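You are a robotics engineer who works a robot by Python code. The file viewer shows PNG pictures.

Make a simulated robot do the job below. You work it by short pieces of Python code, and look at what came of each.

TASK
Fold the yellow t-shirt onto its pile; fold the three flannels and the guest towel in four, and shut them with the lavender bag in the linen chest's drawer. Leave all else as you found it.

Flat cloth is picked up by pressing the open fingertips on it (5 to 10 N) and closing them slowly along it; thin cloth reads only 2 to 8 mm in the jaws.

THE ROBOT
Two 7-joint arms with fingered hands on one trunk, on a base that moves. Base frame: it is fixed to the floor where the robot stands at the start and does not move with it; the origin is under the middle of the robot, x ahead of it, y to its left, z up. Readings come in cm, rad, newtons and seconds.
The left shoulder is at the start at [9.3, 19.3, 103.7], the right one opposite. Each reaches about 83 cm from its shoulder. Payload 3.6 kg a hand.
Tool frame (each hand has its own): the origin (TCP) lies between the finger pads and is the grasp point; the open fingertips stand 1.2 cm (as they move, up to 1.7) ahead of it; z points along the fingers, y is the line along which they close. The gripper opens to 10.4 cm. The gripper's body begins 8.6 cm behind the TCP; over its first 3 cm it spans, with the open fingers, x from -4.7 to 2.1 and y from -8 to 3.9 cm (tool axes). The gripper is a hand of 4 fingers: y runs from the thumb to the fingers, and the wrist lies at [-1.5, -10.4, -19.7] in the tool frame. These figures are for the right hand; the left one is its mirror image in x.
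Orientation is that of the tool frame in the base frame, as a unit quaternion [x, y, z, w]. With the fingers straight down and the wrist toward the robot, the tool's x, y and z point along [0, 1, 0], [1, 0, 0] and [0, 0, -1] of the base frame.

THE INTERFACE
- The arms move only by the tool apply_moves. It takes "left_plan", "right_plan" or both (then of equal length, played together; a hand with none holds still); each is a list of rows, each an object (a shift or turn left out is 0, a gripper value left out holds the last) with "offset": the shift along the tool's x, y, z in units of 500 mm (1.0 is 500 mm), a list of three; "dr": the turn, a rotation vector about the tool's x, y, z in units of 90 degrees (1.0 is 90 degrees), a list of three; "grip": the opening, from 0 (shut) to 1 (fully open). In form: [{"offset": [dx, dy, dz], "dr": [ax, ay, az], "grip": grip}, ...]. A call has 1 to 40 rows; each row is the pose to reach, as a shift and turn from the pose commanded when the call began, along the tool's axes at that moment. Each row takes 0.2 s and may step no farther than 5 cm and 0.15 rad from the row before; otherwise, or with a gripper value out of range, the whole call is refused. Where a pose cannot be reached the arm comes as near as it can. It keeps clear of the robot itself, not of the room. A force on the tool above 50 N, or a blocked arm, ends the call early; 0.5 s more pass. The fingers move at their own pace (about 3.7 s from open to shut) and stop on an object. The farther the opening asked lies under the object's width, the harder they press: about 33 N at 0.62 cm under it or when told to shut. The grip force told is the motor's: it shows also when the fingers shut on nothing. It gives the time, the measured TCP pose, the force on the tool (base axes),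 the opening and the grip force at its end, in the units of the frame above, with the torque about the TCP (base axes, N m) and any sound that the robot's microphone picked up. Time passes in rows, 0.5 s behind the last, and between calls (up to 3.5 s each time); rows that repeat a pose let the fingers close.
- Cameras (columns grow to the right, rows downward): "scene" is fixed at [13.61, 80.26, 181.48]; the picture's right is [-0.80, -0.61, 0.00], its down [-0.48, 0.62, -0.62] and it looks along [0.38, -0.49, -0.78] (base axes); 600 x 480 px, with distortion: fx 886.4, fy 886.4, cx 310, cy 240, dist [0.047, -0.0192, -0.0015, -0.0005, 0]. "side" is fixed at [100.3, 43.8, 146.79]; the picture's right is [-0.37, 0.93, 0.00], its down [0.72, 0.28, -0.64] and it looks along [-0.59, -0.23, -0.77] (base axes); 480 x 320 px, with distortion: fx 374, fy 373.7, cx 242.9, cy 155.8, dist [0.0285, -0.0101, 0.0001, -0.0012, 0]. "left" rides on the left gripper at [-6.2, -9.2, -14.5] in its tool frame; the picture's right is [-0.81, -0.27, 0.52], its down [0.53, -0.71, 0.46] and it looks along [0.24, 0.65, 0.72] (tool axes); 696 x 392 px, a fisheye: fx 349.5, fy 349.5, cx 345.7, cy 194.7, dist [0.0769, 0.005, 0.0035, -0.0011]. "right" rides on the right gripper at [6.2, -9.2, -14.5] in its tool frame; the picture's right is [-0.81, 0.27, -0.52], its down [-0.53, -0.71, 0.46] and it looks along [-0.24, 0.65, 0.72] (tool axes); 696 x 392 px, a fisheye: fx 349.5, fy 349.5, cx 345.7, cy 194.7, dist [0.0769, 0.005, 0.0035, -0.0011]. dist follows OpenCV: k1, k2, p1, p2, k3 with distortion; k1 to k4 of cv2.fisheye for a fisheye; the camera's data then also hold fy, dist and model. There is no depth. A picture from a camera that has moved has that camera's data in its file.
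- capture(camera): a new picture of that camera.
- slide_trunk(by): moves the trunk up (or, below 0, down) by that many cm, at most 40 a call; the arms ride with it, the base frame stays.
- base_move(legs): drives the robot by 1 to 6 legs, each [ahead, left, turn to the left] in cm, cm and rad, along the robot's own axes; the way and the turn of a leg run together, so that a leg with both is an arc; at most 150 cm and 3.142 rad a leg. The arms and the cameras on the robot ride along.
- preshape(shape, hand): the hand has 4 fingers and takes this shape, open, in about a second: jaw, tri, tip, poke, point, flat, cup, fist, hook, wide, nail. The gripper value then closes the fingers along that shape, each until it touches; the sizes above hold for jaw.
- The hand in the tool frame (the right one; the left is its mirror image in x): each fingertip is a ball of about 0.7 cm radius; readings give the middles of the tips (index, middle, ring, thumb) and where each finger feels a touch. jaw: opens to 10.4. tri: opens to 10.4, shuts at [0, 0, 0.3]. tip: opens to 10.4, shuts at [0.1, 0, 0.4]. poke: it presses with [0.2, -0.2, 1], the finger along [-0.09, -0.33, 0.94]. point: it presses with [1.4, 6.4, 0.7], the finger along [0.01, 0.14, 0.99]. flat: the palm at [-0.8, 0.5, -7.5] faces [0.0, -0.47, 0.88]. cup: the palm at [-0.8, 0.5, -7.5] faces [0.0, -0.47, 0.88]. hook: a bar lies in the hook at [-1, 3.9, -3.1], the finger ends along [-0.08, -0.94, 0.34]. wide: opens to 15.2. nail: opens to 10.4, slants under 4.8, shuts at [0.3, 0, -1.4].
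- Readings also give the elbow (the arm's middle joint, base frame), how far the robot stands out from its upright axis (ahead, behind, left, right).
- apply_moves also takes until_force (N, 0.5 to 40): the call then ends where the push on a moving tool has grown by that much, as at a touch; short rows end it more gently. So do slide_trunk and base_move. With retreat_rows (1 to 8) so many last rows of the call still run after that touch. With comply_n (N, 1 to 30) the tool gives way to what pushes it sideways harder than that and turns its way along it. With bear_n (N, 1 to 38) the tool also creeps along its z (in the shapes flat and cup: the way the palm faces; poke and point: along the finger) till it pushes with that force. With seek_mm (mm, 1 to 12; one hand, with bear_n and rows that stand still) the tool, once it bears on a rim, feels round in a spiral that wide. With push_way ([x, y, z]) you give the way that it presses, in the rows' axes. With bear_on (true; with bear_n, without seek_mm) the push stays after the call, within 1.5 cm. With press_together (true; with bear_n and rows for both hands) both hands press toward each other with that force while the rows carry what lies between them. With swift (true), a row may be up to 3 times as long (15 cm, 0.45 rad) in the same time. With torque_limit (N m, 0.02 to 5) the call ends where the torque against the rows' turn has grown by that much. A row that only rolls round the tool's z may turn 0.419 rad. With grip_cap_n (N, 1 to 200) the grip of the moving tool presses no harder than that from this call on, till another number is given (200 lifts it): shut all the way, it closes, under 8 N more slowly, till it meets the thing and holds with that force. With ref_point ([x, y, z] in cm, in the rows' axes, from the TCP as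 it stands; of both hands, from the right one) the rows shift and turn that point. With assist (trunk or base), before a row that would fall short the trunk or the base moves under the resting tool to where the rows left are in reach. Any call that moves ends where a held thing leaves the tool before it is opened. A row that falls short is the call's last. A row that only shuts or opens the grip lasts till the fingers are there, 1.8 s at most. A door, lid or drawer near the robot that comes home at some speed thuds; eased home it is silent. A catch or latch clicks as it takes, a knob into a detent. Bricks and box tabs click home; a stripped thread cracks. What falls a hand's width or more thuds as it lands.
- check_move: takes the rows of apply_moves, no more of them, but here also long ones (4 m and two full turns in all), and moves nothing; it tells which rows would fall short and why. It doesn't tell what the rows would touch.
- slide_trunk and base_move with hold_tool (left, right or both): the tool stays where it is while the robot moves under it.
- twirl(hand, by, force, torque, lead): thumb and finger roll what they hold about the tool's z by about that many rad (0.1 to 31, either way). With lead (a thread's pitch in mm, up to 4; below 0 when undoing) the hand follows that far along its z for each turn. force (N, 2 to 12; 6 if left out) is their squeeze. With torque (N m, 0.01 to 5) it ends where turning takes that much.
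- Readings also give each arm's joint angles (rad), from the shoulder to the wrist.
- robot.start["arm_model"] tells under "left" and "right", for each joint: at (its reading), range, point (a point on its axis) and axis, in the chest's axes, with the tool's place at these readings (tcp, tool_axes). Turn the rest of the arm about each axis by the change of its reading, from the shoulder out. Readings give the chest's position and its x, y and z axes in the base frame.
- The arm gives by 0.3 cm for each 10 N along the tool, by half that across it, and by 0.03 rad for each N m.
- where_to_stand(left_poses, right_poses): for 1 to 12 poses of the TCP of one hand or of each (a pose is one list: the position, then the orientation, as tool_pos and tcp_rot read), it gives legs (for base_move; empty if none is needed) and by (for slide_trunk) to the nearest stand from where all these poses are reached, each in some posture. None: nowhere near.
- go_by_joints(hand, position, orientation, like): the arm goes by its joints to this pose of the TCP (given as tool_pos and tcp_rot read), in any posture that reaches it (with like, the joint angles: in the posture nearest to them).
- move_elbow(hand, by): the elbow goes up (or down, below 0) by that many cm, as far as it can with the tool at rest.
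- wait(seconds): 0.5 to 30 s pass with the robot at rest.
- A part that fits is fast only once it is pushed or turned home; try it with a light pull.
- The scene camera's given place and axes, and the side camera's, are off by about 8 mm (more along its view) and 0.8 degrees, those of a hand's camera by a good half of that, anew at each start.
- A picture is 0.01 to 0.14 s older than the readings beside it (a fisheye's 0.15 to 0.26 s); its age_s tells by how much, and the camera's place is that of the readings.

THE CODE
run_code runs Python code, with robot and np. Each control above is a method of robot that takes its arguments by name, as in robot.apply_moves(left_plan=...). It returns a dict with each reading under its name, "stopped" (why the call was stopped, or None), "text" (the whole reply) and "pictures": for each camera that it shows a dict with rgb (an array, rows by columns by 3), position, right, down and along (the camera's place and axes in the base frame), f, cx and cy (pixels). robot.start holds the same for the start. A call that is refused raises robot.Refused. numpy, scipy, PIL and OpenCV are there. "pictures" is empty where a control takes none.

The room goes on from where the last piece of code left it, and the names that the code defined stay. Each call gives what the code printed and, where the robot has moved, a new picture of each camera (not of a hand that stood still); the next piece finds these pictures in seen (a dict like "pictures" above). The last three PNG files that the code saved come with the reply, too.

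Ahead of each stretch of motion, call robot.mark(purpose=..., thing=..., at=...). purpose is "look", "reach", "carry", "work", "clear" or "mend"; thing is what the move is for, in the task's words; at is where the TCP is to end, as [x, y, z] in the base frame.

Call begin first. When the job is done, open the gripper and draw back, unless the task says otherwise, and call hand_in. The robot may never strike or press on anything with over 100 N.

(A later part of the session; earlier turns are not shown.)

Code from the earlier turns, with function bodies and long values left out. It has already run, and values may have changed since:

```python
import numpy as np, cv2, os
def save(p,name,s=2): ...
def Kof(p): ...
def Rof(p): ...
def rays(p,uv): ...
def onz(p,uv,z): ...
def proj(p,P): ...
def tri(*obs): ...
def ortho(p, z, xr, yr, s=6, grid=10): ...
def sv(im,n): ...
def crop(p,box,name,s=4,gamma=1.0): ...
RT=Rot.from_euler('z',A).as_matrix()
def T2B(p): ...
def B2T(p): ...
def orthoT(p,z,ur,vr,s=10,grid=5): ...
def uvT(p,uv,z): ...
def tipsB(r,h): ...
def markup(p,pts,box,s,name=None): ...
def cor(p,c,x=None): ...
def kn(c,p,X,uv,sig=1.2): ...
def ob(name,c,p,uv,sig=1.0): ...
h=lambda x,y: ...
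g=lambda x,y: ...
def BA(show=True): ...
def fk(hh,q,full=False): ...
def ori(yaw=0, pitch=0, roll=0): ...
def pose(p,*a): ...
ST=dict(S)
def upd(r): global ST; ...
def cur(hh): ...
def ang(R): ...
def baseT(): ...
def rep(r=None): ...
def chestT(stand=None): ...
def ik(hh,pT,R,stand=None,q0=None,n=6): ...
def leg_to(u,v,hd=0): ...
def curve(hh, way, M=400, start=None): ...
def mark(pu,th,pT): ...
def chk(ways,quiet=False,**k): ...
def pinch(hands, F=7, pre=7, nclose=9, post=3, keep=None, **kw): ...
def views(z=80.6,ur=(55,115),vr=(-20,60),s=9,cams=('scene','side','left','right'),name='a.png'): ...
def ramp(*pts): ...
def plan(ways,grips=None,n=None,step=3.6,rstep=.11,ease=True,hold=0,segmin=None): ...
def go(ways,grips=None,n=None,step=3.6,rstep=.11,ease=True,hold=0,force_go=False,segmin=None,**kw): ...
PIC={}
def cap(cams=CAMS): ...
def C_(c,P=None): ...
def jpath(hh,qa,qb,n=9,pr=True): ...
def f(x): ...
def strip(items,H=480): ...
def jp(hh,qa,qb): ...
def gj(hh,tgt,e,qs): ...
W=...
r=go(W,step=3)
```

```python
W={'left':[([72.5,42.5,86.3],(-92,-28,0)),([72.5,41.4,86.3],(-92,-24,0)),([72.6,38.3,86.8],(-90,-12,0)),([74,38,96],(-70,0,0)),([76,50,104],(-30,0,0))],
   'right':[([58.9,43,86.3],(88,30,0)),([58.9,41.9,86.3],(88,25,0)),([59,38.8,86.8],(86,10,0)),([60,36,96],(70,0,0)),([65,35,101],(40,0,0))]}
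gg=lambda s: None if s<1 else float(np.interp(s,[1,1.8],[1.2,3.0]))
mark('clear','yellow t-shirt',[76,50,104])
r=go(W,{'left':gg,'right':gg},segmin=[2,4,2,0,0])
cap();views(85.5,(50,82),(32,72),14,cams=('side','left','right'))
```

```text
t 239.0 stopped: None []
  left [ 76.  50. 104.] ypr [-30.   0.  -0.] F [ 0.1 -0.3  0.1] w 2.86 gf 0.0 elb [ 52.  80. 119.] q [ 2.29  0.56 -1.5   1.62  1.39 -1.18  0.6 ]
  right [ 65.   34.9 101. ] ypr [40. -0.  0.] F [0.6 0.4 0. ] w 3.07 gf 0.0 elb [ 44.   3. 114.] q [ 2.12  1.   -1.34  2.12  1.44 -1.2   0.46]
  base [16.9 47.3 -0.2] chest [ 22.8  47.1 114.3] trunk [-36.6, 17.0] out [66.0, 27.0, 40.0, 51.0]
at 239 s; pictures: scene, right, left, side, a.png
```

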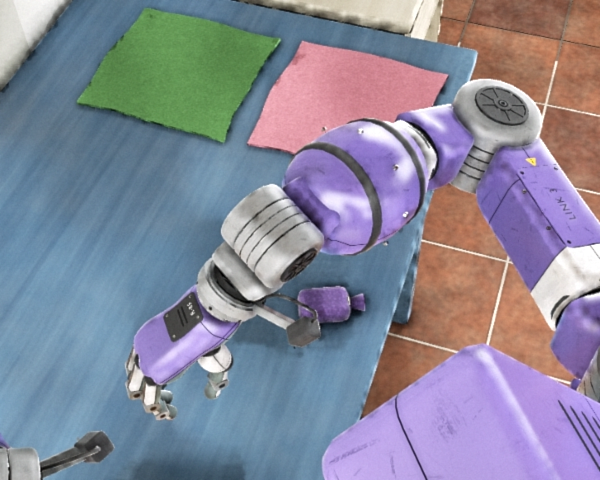

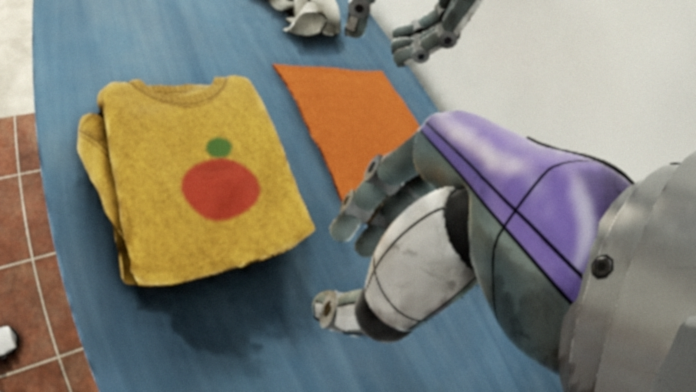

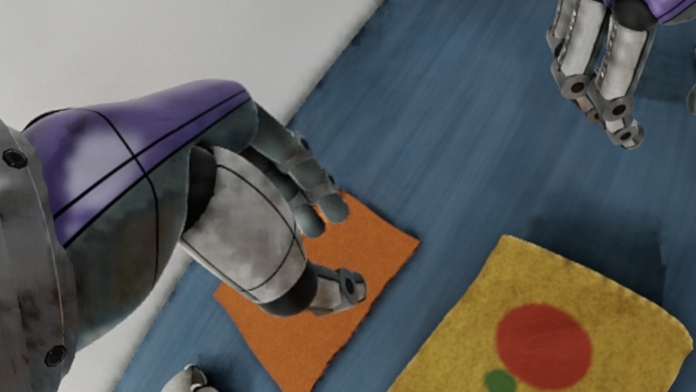

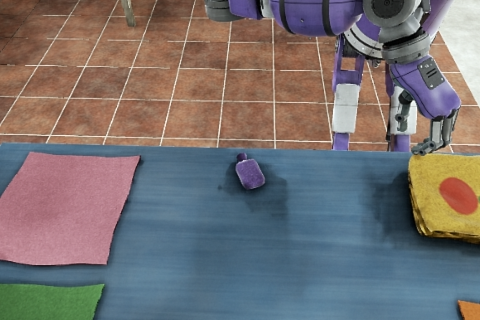

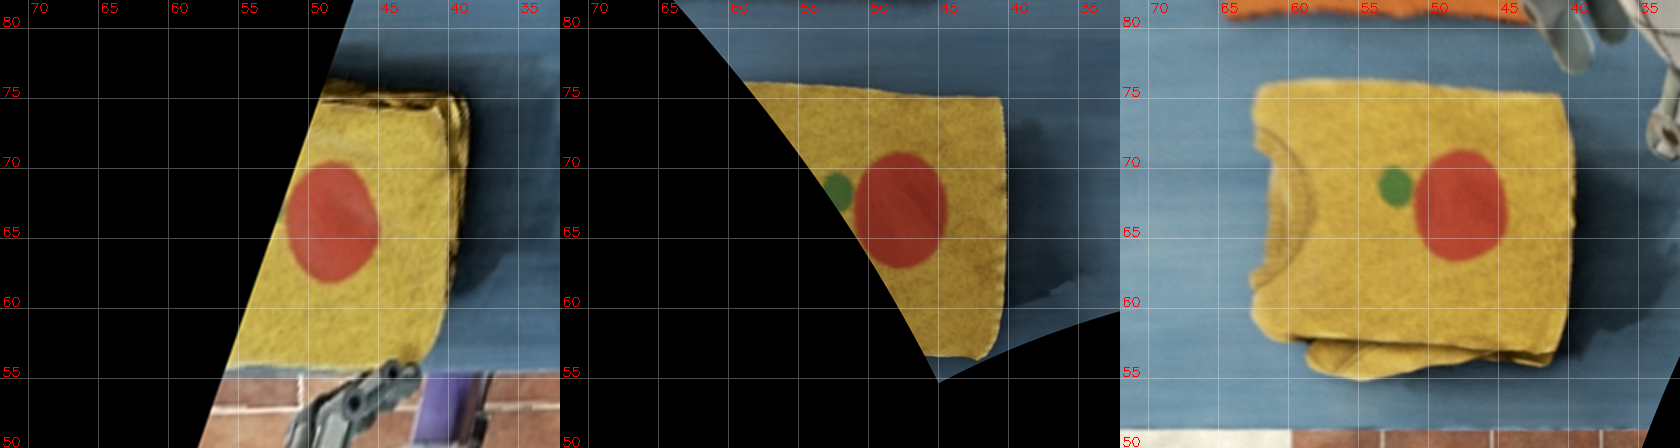

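```python
PP=dict(PIC)
crop(PIC['right'],(50,50,330,310),'b.png',4)
```

```text
at 239 s; pictures: b.png
```

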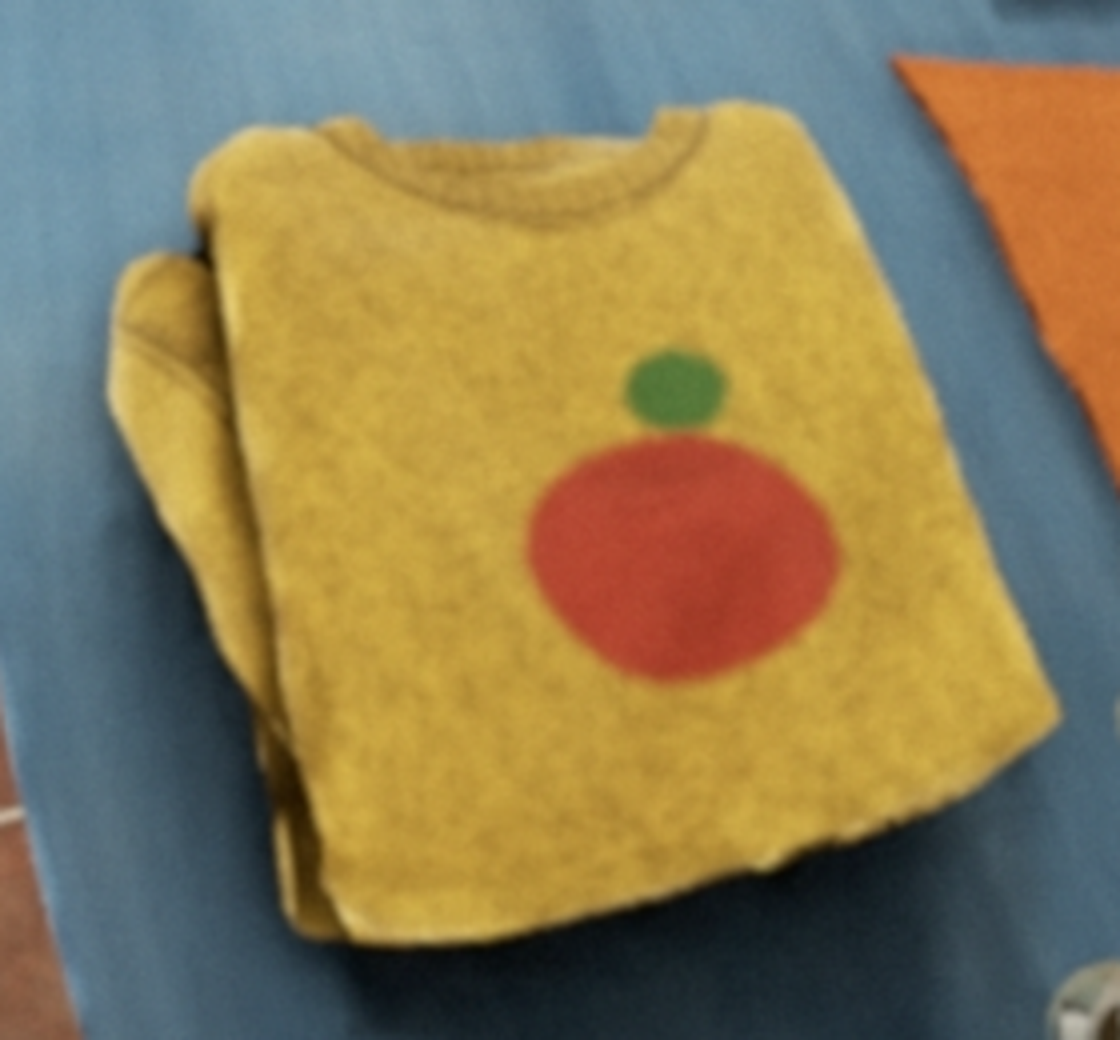

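```python
for yw,pt in((15,-10),(30,-10),(45,-5)):
    W={'right':[([56,46,95],(yw+5,pt,0)),([51.8,55.6,88.5],(yw,pt,0)),([51.6,56,85],(yw,pt,0)),([55.3,56,85],(yw,pt,0)),([53.5,56,86],(yw,pt,0)),([56,53,95],(yw,pt,0))]}
    if chk(W,segmin=[0,0,2,4,2,0]): break
print(yw,pt)
R_=RT.T@ori(yw,pt,0);print((np.array([[.6,.7,.4],[-1.1,.7,.4],[-2.7,.8,0]])@R_.T).round(1))
```

```text
21 rows: ['every row is in reach']
15 -10
[[ 0.4  0.7 -0.5]
 [ 0.9 -0.9 -0.5]
 [ 1.5 -2.4 -0.1]]
at 239 s; pictures: scene, side
```

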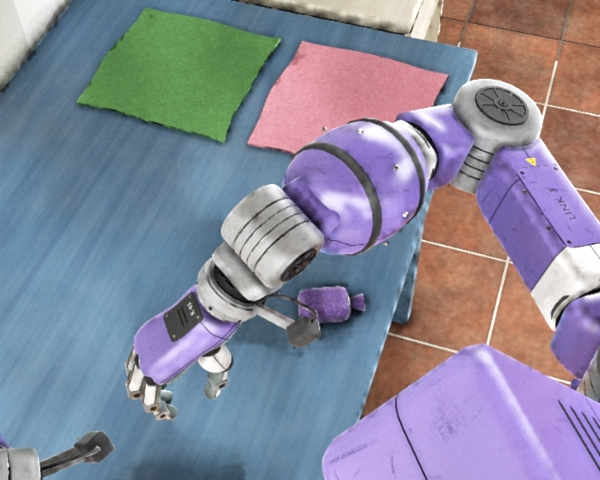

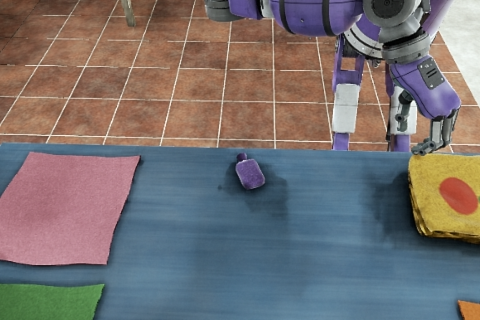

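```python
W={'right':[([56,46,95],(20,-10,0)),([51.6,56.4,88.5],(12,-10,0)),([51.3,57,85],(12,-10,0)),([55.1,57,85],(12,-10,0)),([53.3,57,86.5],(12,-10,0)),([60,46,98],(25,-5,0))]}
mark('work','yellow t-shirt',[55.1,57,85])
r=go(W,{'right':ramp((0,3),(1,1.3))},segmin=[0,0,2,4,2,0])
cap();views(85.5,(48,82),(32,72),14,cams=('side','left','right'))
```

```text
t 244.0 stopped: None []
  left [ 76.  50. 104.] ypr [-30.   0.  -0.] F [ 0.2 -0.2 -0.1] w 2.86 gf 0.0 elb [ 52.  80. 119.] q [ 2.29  0.56 -1.5   1.62  1.38 -1.19  0.61]
  right [60.  46.  98.1] ypr [25. -5.  0.] F [0.7 0.2 0. ] w 1.22 gf 0.0 elb [ 51.  12. 116.] q [ 2.19  0.62 -1.46  2.24  1.2  -1.43  1.2 ]
  base [16.9 47.3 -0.2] chest [ 22.8  47.1 114.3] trunk [-36.6, 17.0] out [66.0, 27.0, 40.0, 41.0]
at 244 s; pictures: scene, right, side, a.png
```

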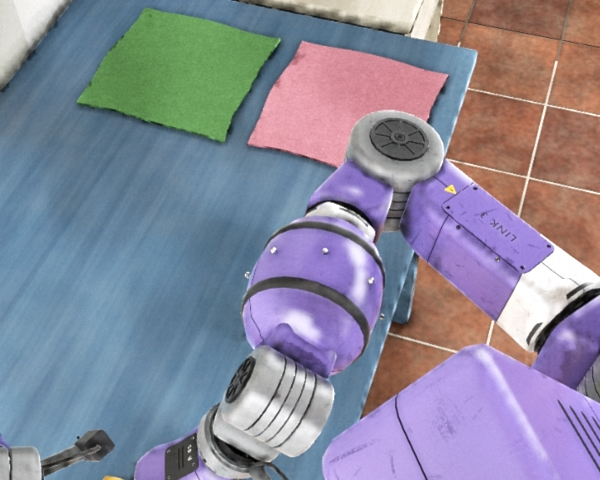

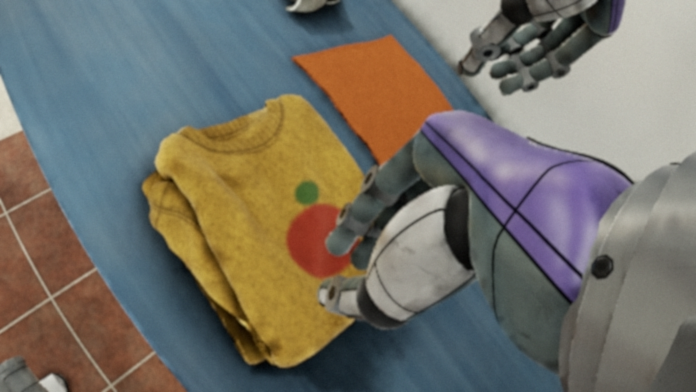

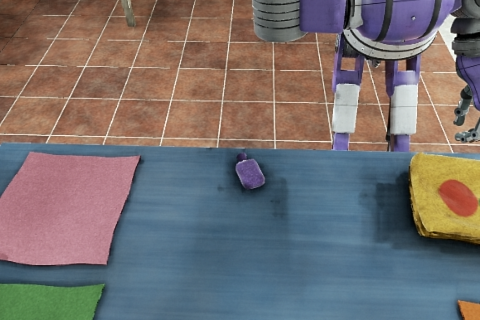

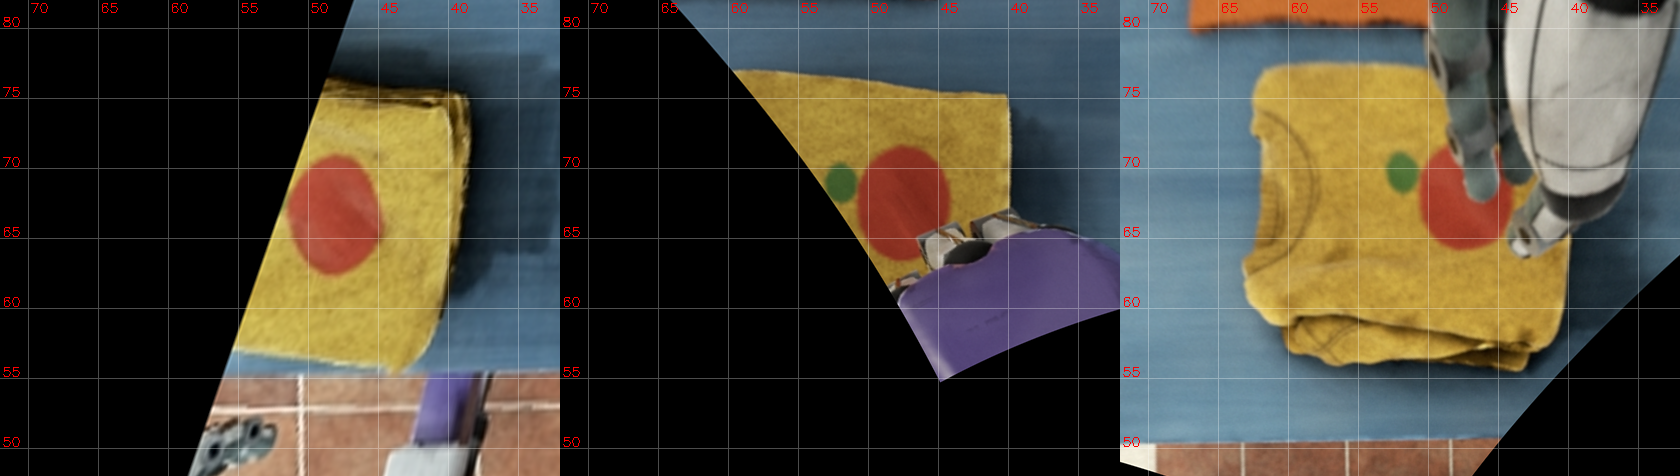

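```python
mark('reach','flannels',[109,67.5,85])
r=robot.base_move(legs=[leg_to(34.5,57,0)]);rep(r)
cap();PO=dict(PIC)
views(80.3,(78,120),(38,112),9,cams=('left','right'))
```

```text
t 245.9 stopped: None []
  left [ 93.4  60.  104. ] ypr [-30.   0.  -0.] F [ 0.3 -0.1  0. ] w 2.86 gf 0.1 elb [ 69.  90. 119.] q [ 2.29  0.56 -1.5   1.62  1.38 -1.19  0.61]
  right [77.3 56.  98. ] ypr [25. -5.  0.] F [0.7 0.6 0.1] w 1.22 gf 0.1 elb [ 69.  22. 116.] q [ 2.19  0.62 -1.46  2.24  1.2  -1.44  1.21]
  base [34.  56.9  0. ] chest [ 40.1  56.8 114.3] trunk [-36.6, 17.1] out [66.0, 27.0, 40.0, 41.0]
at 246 s; pictures: scene, right, left, side, a.png
```

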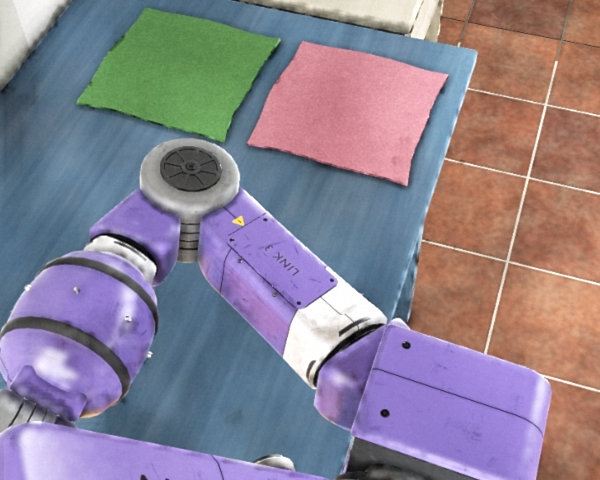

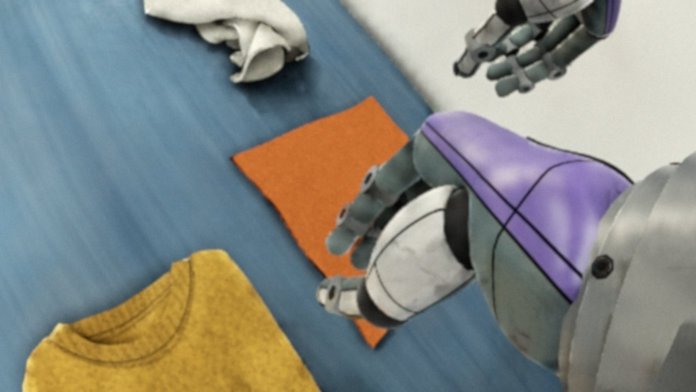

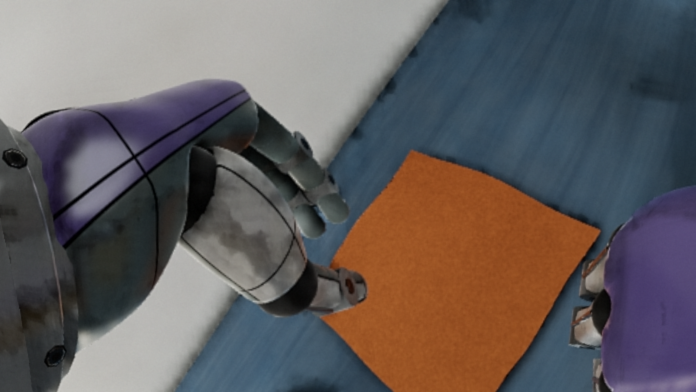

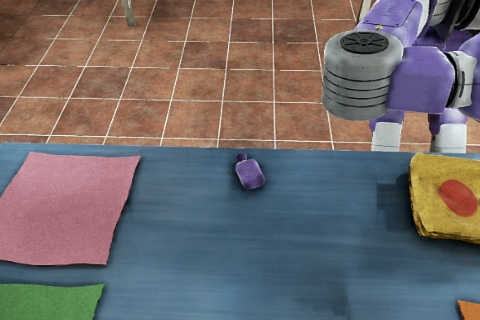

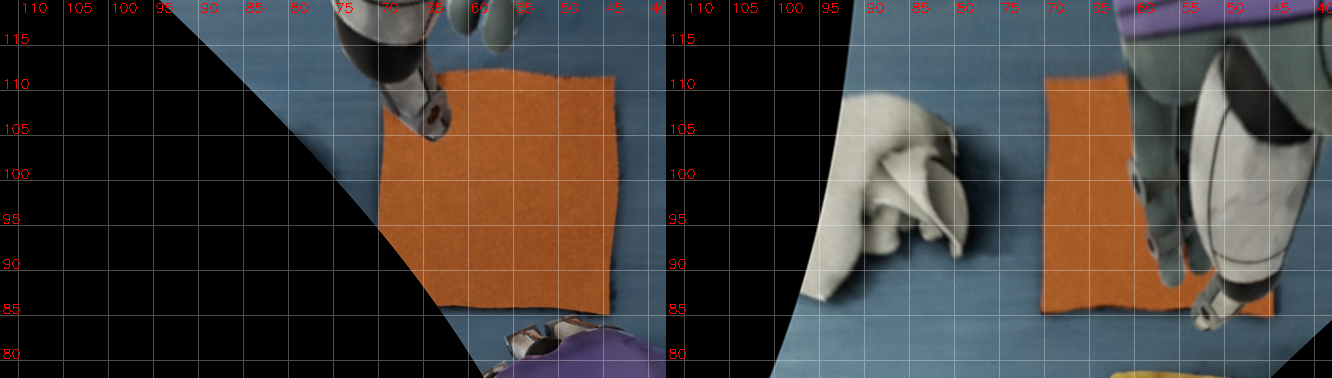

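```python
W={'left':[([106,66.5,91],(-5,2,0)),([108.9,67.4,82.0],(0,2.5,0))],'right':[([103,48,91],(3,2,0)),([108.9,46.6,82.0],(0,2.5,0))]}
r=go(W,{'left':3.0,'right':3.0})
mark('work','flannels',[108,67.4,81.2])
r=pinch(['left','right'],F=8,pre=5,nclose=8,post=2,keep={'left':-.7,'right':-.7},grip_cap_n=12)
print(ST['left_fingertips'],ST['right_fingertips'])
cap()
sv(strip([(PIC['left'],(220,100,600,392)),(PIC['right'],(96,100,476,392))],520),'b.png')
```

```text
t 249.1 stopped: None []
  left [108.8  67.4  82. ] ypr [-0.  2.  0.] F [ 0.  -0.2 -0.1] w 2.86 gf 0.1 elb [ 72.  81. 108.] q [ 1.92  0.26 -1.66  0.8   1.05 -0.81  0.79]
  right [108.9  46.5  82.1] ypr [0. 3. 0.] F [0.3 0.3 0.1] w 2.83 gf 0.1 elb [ 72.  32. 107.] q [ 1.89  0.26 -1.57  0.82  0.98 -0.84  0.78]
  base [34. 57. -0.] chest [ 40.1  56.8 114.3] trunk [-36.6, 17.1] out [80.0, 27.0, 31.0, 31.0]
t 252.6 stopped: None []
  left [108.2  67.3  81.3] ypr [-0.  3.  0.] F [ 2.5 -1.2  7.8] w 1.22 gf 11.8 elb [ 72.  82. 107.] q [ 1.91  0.28 -1.66  0.86  1.   -0.8   0.84]
  right [108.2  46.6  81.4] ypr [0. 3. 0.] F [2.5 1.4 9.6] w 1.17 gf 11.9 elb [ 72.  32. 106.] q [ 1.88  0.29 -1.57  0.87  0.94 -0.83  0.83]
  base [34. 57. -0.] chest [ 40.   56.8 114.3] trunk [-36.6, 17.1] out [79.0, 27.0, 32.0, 32.0]
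[[-0.65, 1.17, 0.26], [1.1, 1.08, 0.27], [2.8, 0.75, 0.09], [-0.24, -0.31, 0.03]] [[0.55, 1.26, 0.43], [-1.14, 1.28, 0.42], [-2.84, 0.92, 0.06], [0.07, -0.51, 0.01]]
at 253 s; pictures: scene, right, left, side, b.png
```

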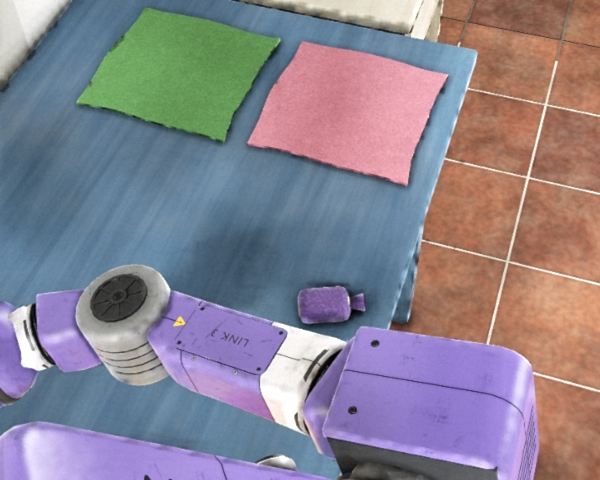

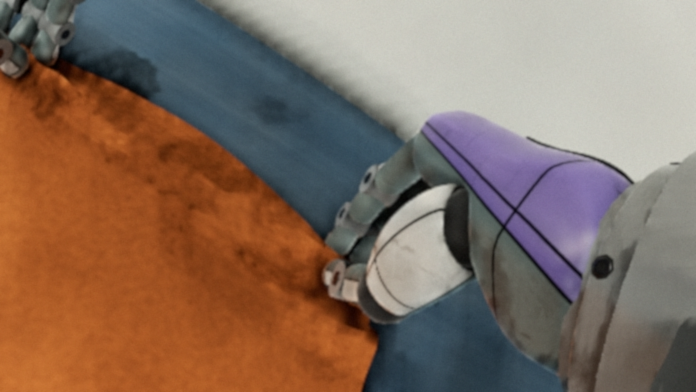

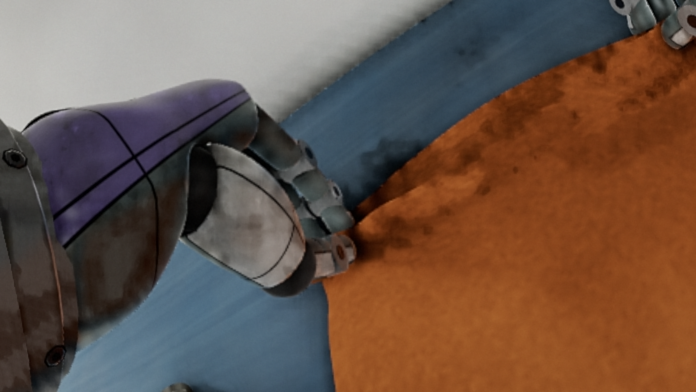

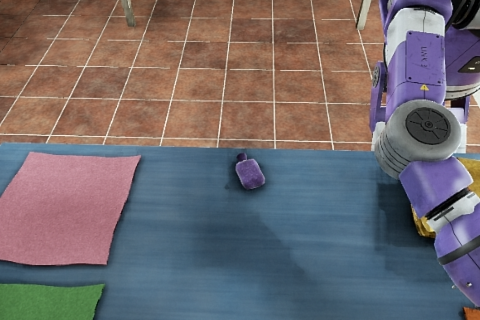

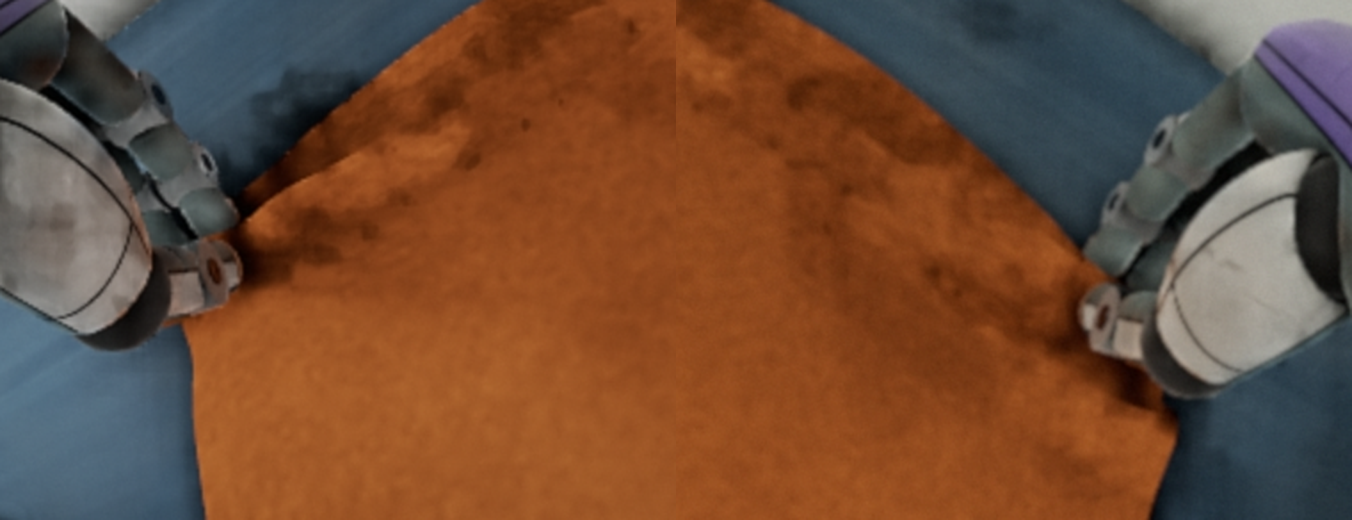

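```python
mark('work','flannels',[90.6,67.4,82.3])
r=go({'left':[([107.3,67.4,84],(0,4,0)),([104.5,67.4,87.5],(0,9,0))],'right':[([107.3,46.6,84],(0,4,0)),([104.5,46.6,87.5],(0,9,0))]},step=2.2)
print(ST['left_fingertips'],ST['right_fingertips'])
cap()
```

```text
t 254.3 stopped: None []
  left [104.4  67.6  87.4] ypr [ 0.  9. -0.] F [ 0.2 -0.6 -0.2] w 0.91 gf 11.5 elb [ 70.  89. 110.] q [ 1.99  0.5  -1.65  1.35  0.78 -0.97  1.14]
  right [104.4  46.5  87.4] ypr [-0.  9. -0.] F [0.3 0.6 0.2] w 0.81 gf 12.0 elb [ 70.  25. 108.] q [ 1.94  0.5  -1.55  1.35  0.74 -1.02  1.1 ]
  base [34. 57. -0.] chest [ 40.1  56.8 114.3] trunk [-36.6, 17.1] out [75.0, 27.0, 39.0, 38.0]
[[-0.58, 1.17, 0.4], [1.1, 0.78, 0.33], [2.75, 0.57, 0.08], [-0.16, -0.35, 0.01]] [[0.51, 1.18, 0.41], [-1.12, 1.23, 0.42], [-2.78, 0.59, 0.0], [0.1, -0.59, 0.01]]
at 254 s; pictures: scene, right, left, side
```

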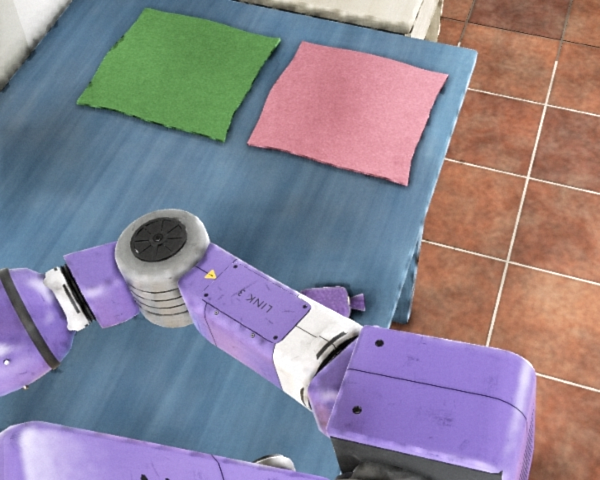

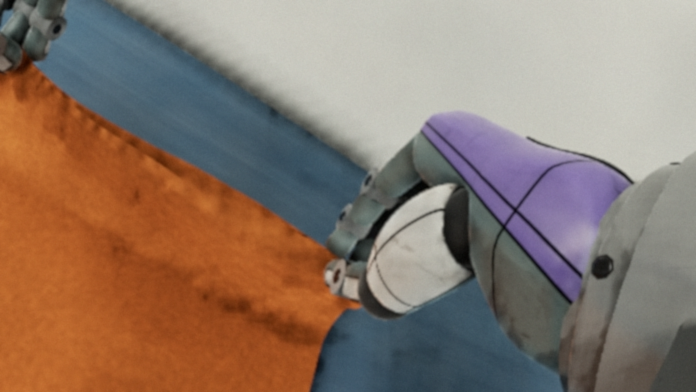

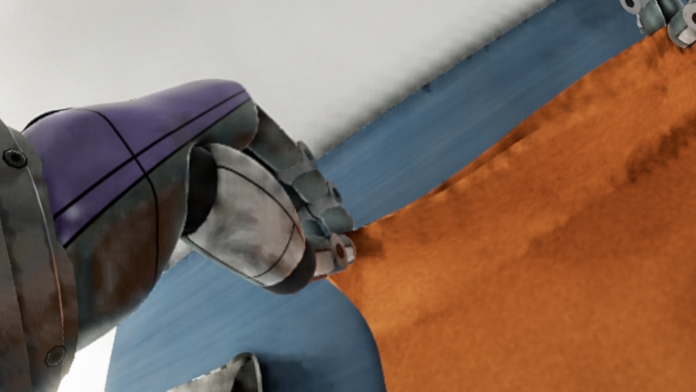

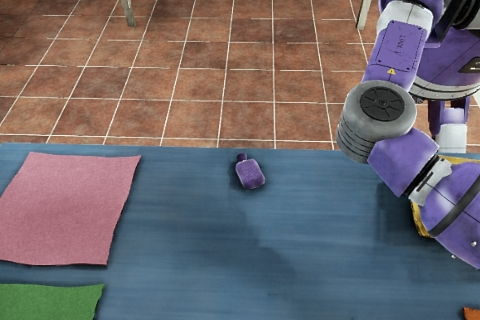

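```python
r=go({'left':[([99,67.5,90],(0,14,0)),([93.5,67.5,87],(0,18,0)),([90.6,67.5,82.4],(0,20,0))],'right':[([99,46.6,90],(0,14,0)),([93.5,46.6,87],(0,18,0)),([90.6,46.6,82.4],(0,20,0))]},step=2.4)
cap();views(80.6,(78,108),(38,76),16,cams=('left','right'))
```

```text
t 256.8 stopped: None []
  left [90.5 67.5 82.4] ypr [-0. 20.  0.] F [-0.3 -0.2  0.8] w 0.7 gf 11.8 elb [ 65.  95. 106.] q [ 1.82  0.75 -1.78  2.04  0.16 -1.25  1.67]
  right [90.5 46.6 82.4] ypr [ 0. 20. -0.] F [0.2 0.2 1. ] w 0.81 gf 12.3 elb [ 65.  18. 104.] q [ 1.74  0.75 -1.68  2.03  0.15 -1.27  1.61]
  base [34. 57. -0.] chest [ 40.1  56.8 114.2] trunk [-36.6, 17.1] out [60.0, 27.0, 45.0, 45.0]
at 257 s; pictures: scene, right, left, side, a.png
```

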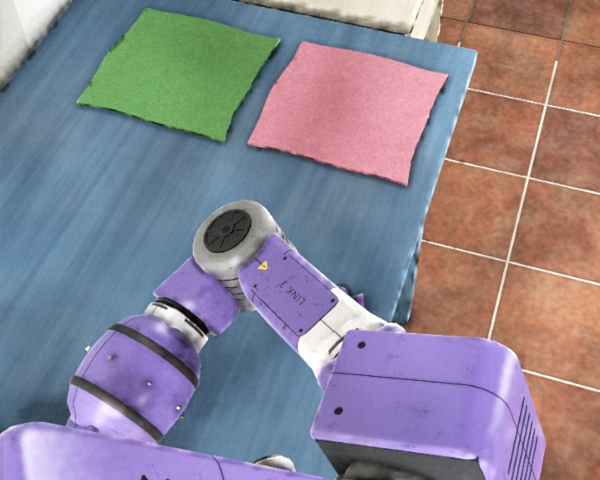

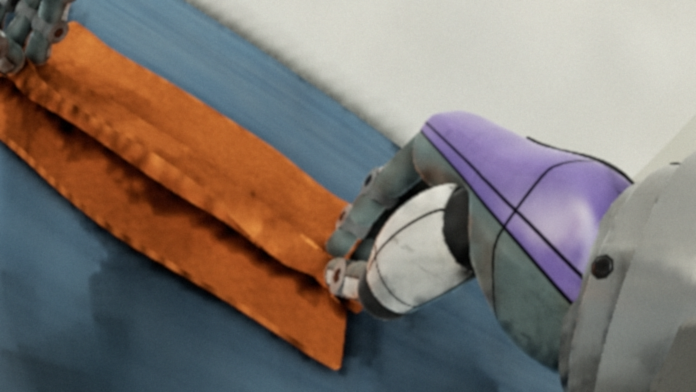

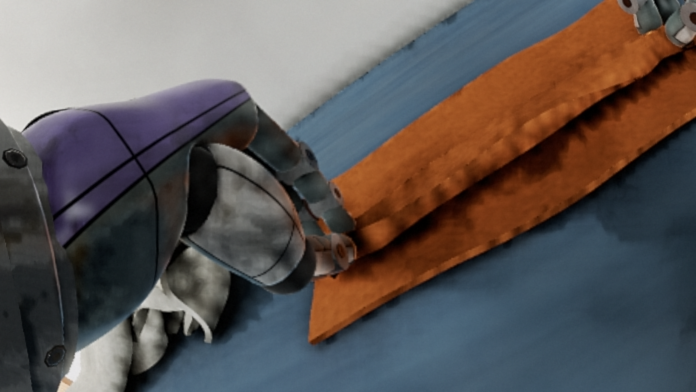

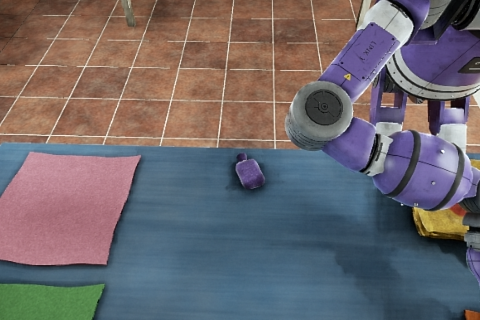

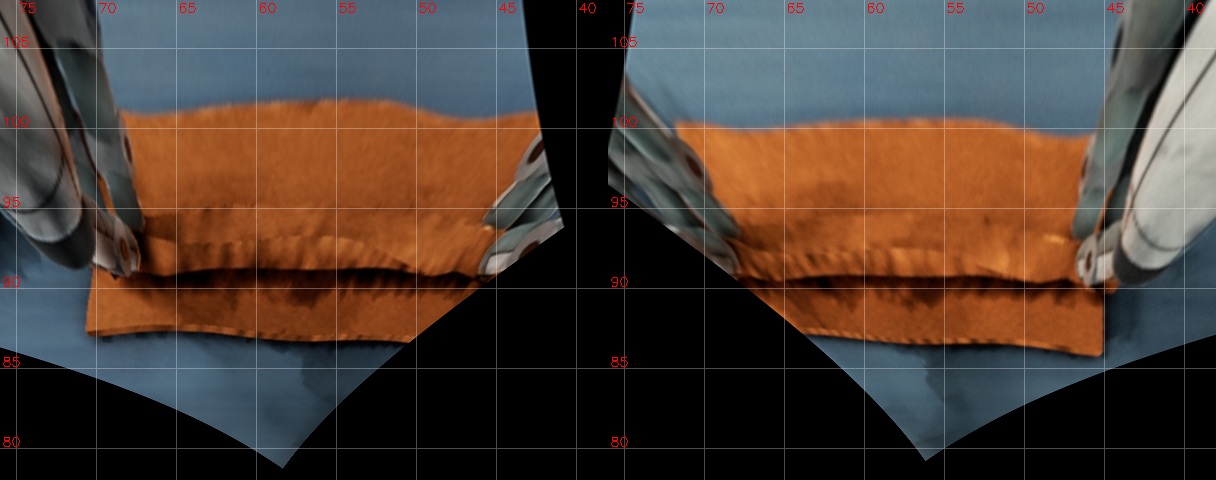

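```python
W={'left':[([90,67.5,82.5],(0,14,0)),([87,67,82.3],(0,-3,0)),([84.3,66.5,82.5],(0,-10,0)),([86,68,91],(-10,-5,0))],
   'right':[([89.8,46.6,82.5],(0,14,0)),([86.6,47,82.3],(0,-3,0)),([83.7,47.5,82.5],(0,-10,0)),([85,46,91],(5,-5,0))]}
gg=ramp((0,1.2),(.8,2.4))
mark('clear','flannels',[86,68,91])
r=go(W,{'left':gg,'right':gg},segmin=[3,3,2,0])
cap();views(80.6,(78,108),(38,76),16,cams=('left','right'))
```

```text
t 260.0 stopped: None []
  left [86.1 68.  91. ] ypr [-10.  -5.  -0.] F [ 0.1 -0.3 -0.2] w 2.39 gf 0.1 elb [ 65.  97. 113.] q [ 2.11  0.82 -1.63  2.04  1.05 -1.26  1.14]
  right [85. 46. 91.] ypr [ 5. -5. -0.] F [0.7 0.4 0.1] w 2.42 gf 0.1 elb [ 65.  17. 111.] q [ 2.02  0.81 -1.52  2.09  0.98 -1.39  1.24]
  base [34. 57. -0.] chest [ 40.1  56.8 114.2] trunk [-36.6, 17.1] out [58.0, 27.0, 46.0, 46.0]
at 260 s; pictures: scene, right, left, side, a.png
```

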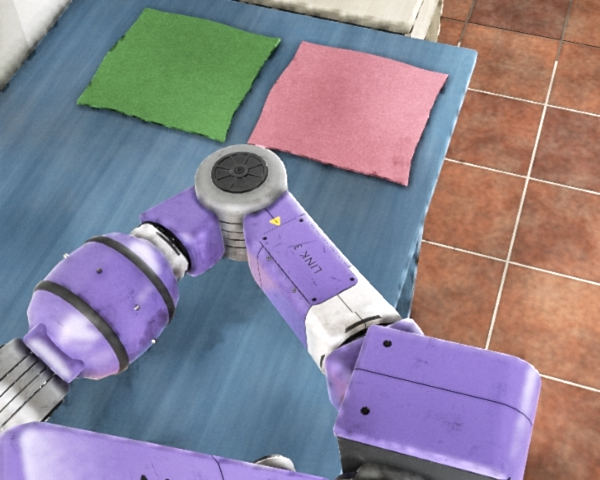

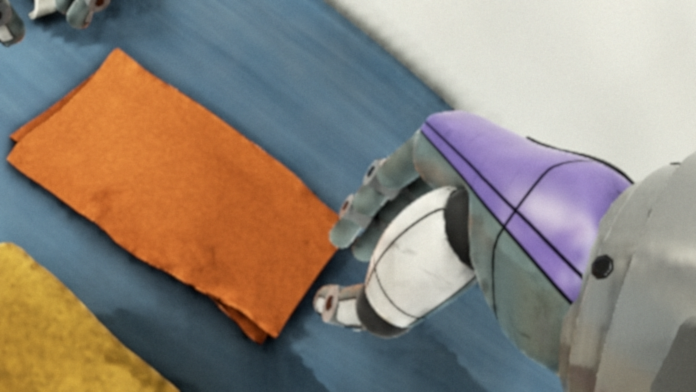

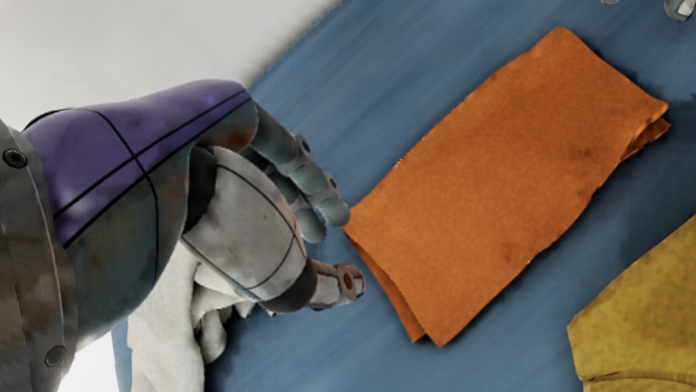

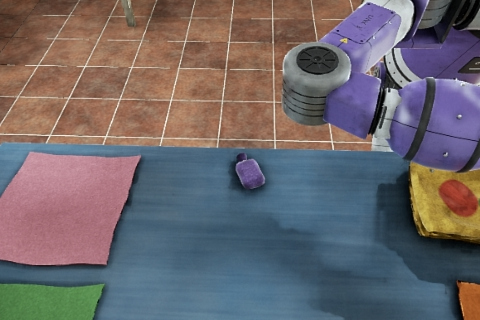

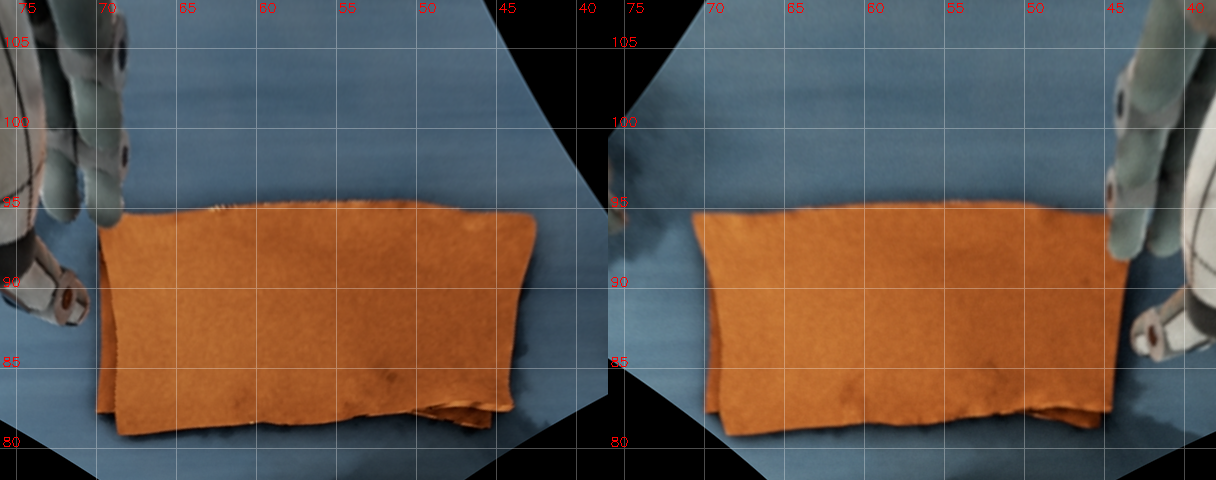

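```python
W={'left':[([90,80,97],(-5,0,0)),([92,86,101],(0,0,0))],'right':[([87,62,89],(65,0,0)),([87.6,68,82.2],(90,1,0))]}
mark('reach','flannels',[87.6,68,82.2])
r=go(W,{'right':3.2})
mark('work','flannels',[87.6,67,81.3])
r=pinch(['right'],F=8,pre=5,nclose=8,post=2,keep={'right':-.9},grip_cap_n=14)
print(ST['right_fingertips'])
cap();views(80.6,(76,104),(38,76),16,cams=('left','right','side'))
```

```text
t 263.7 stopped: None []
  left [ 92.   86.  100.9] ypr [-0. -0. -0.] F [ 0.3 -0.3  0. ] w 2.39 gf 0.0 elb [ 58. 103. 116.] q [ 2.26  1.13 -1.53  1.79  1.27 -1.23  0.71]
  right [87.7 68.1 82.3] ypr [90.  1.  0.] F [0.4 0.2 0.1] w 3.15 gf 0.1 elb [ 72.  34. 104.] q [ 1.81  0.2  -1.48  1.22  1.7  -0.96 -0.69]
  base [34. 57. -0.] chest [ 40.1  56.8 114.3] trunk [-36.6, 17.1] out [64.0, 27.0, 53.0, 29.0]
t 267.2 stopped: None []
  left [ 91.9  86.  100.9] ypr [-0. -0. -0.] F [ 0.2 -0.1 -0.1] w 2.39 gf 0.1 elb [ 58. 103. 116.] q [ 2.26  1.13 -1.53  1.79  1.27 -1.22  0.71]
  right [87.6 67.  81.4] ypr [90.  1. -0.] F [0.2 1.1 8.7] w 1.01 gf 13.8 elb [ 72.  33. 104.] q [ 1.79  0.23 -1.47  1.24  1.69 -0.95 -0.71]
  base [34. 57. -0.] chest [ 40.1  56.8 114.3] trunk [-36.6, 17.1] out [64.0, 27.0, 53.0, 30.0]
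[[0.51, 1.11, 0.43], [-1.13, 1.15, 0.27], [-2.77, 0.68, 0.03], [0.13, -0.31, 0.02]]
at 267 s; pictures: scene, right, left, side, a.png
```

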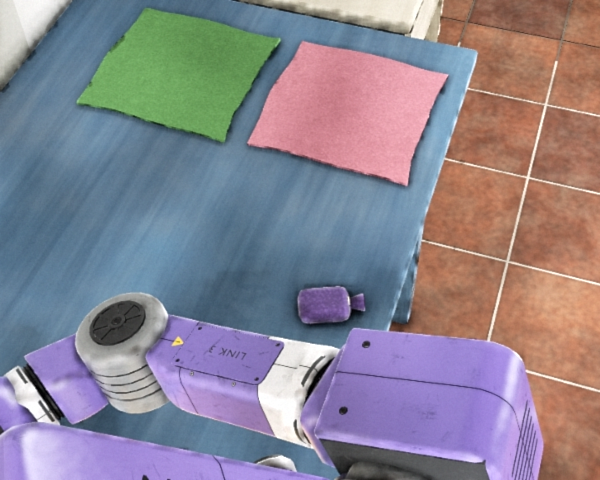

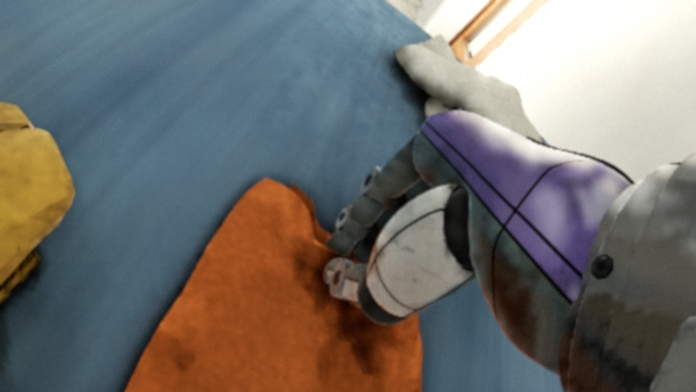

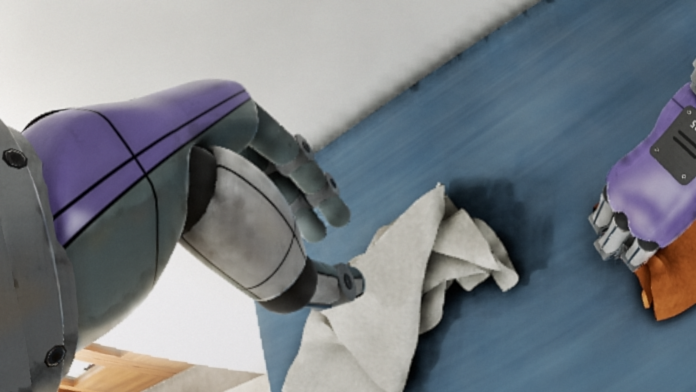

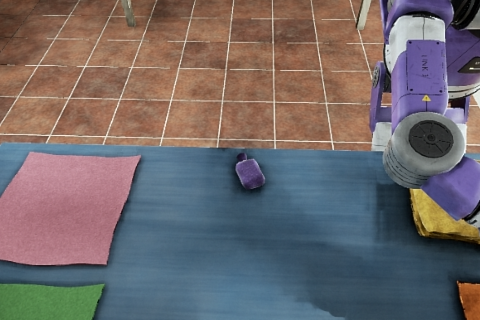

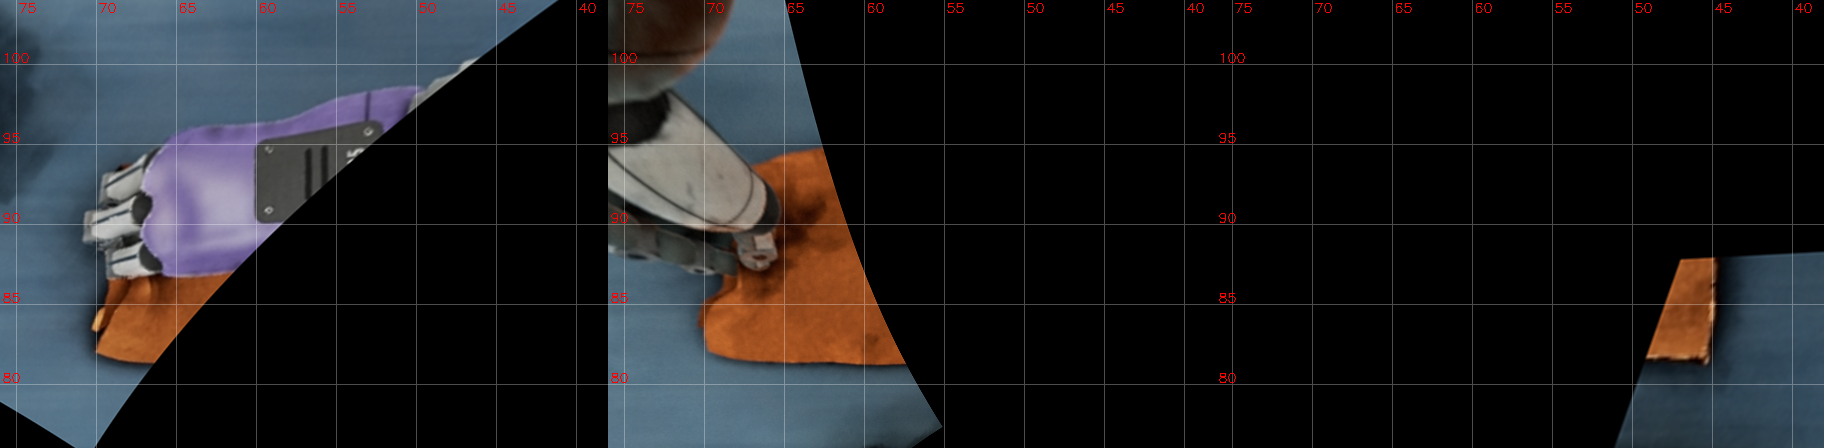

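```python
mark('work','flannels',[87.8,47.5,82.9])
r=go({'right':[([87.6,65,85.5],(90,6,0)),([87.7,57,90.3],(90,18,0)),([87.8,50.5,87.2],(90,28,0)),([87.8,47.5,82.9],(90,34,0))]},step=2.4)
cap();views(81,(76,104),(38,70),16,cams=('left','right','side'))
```

```text
t 270.4 stopped: None []
  left [ 92.   86.  100.9] ypr [-0. -0. -0.] F [ 0.2 -0.2  0.1] w 2.39 gf 0.1 elb [ 58. 103. 116.] q [ 2.26  1.13 -1.53  1.79  1.27 -1.23  0.71]
  right [87.7 47.3 82.9] ypr [90. 34. -0.] F [0.5 0.3 1.7] w 0.6 gf 14.3 elb [62. 19. 98.] q [ 1.39  0.72 -0.98  1.25  2.3  -1.16 -1.53]
  base [34. 57. -0.] chest [ 40.1  56.8 114.2] trunk [-36.6, 17.1] out [64.0, 27.0, 53.0, 45.0]
at 270 s; pictures: scene, right, side, a.png
```

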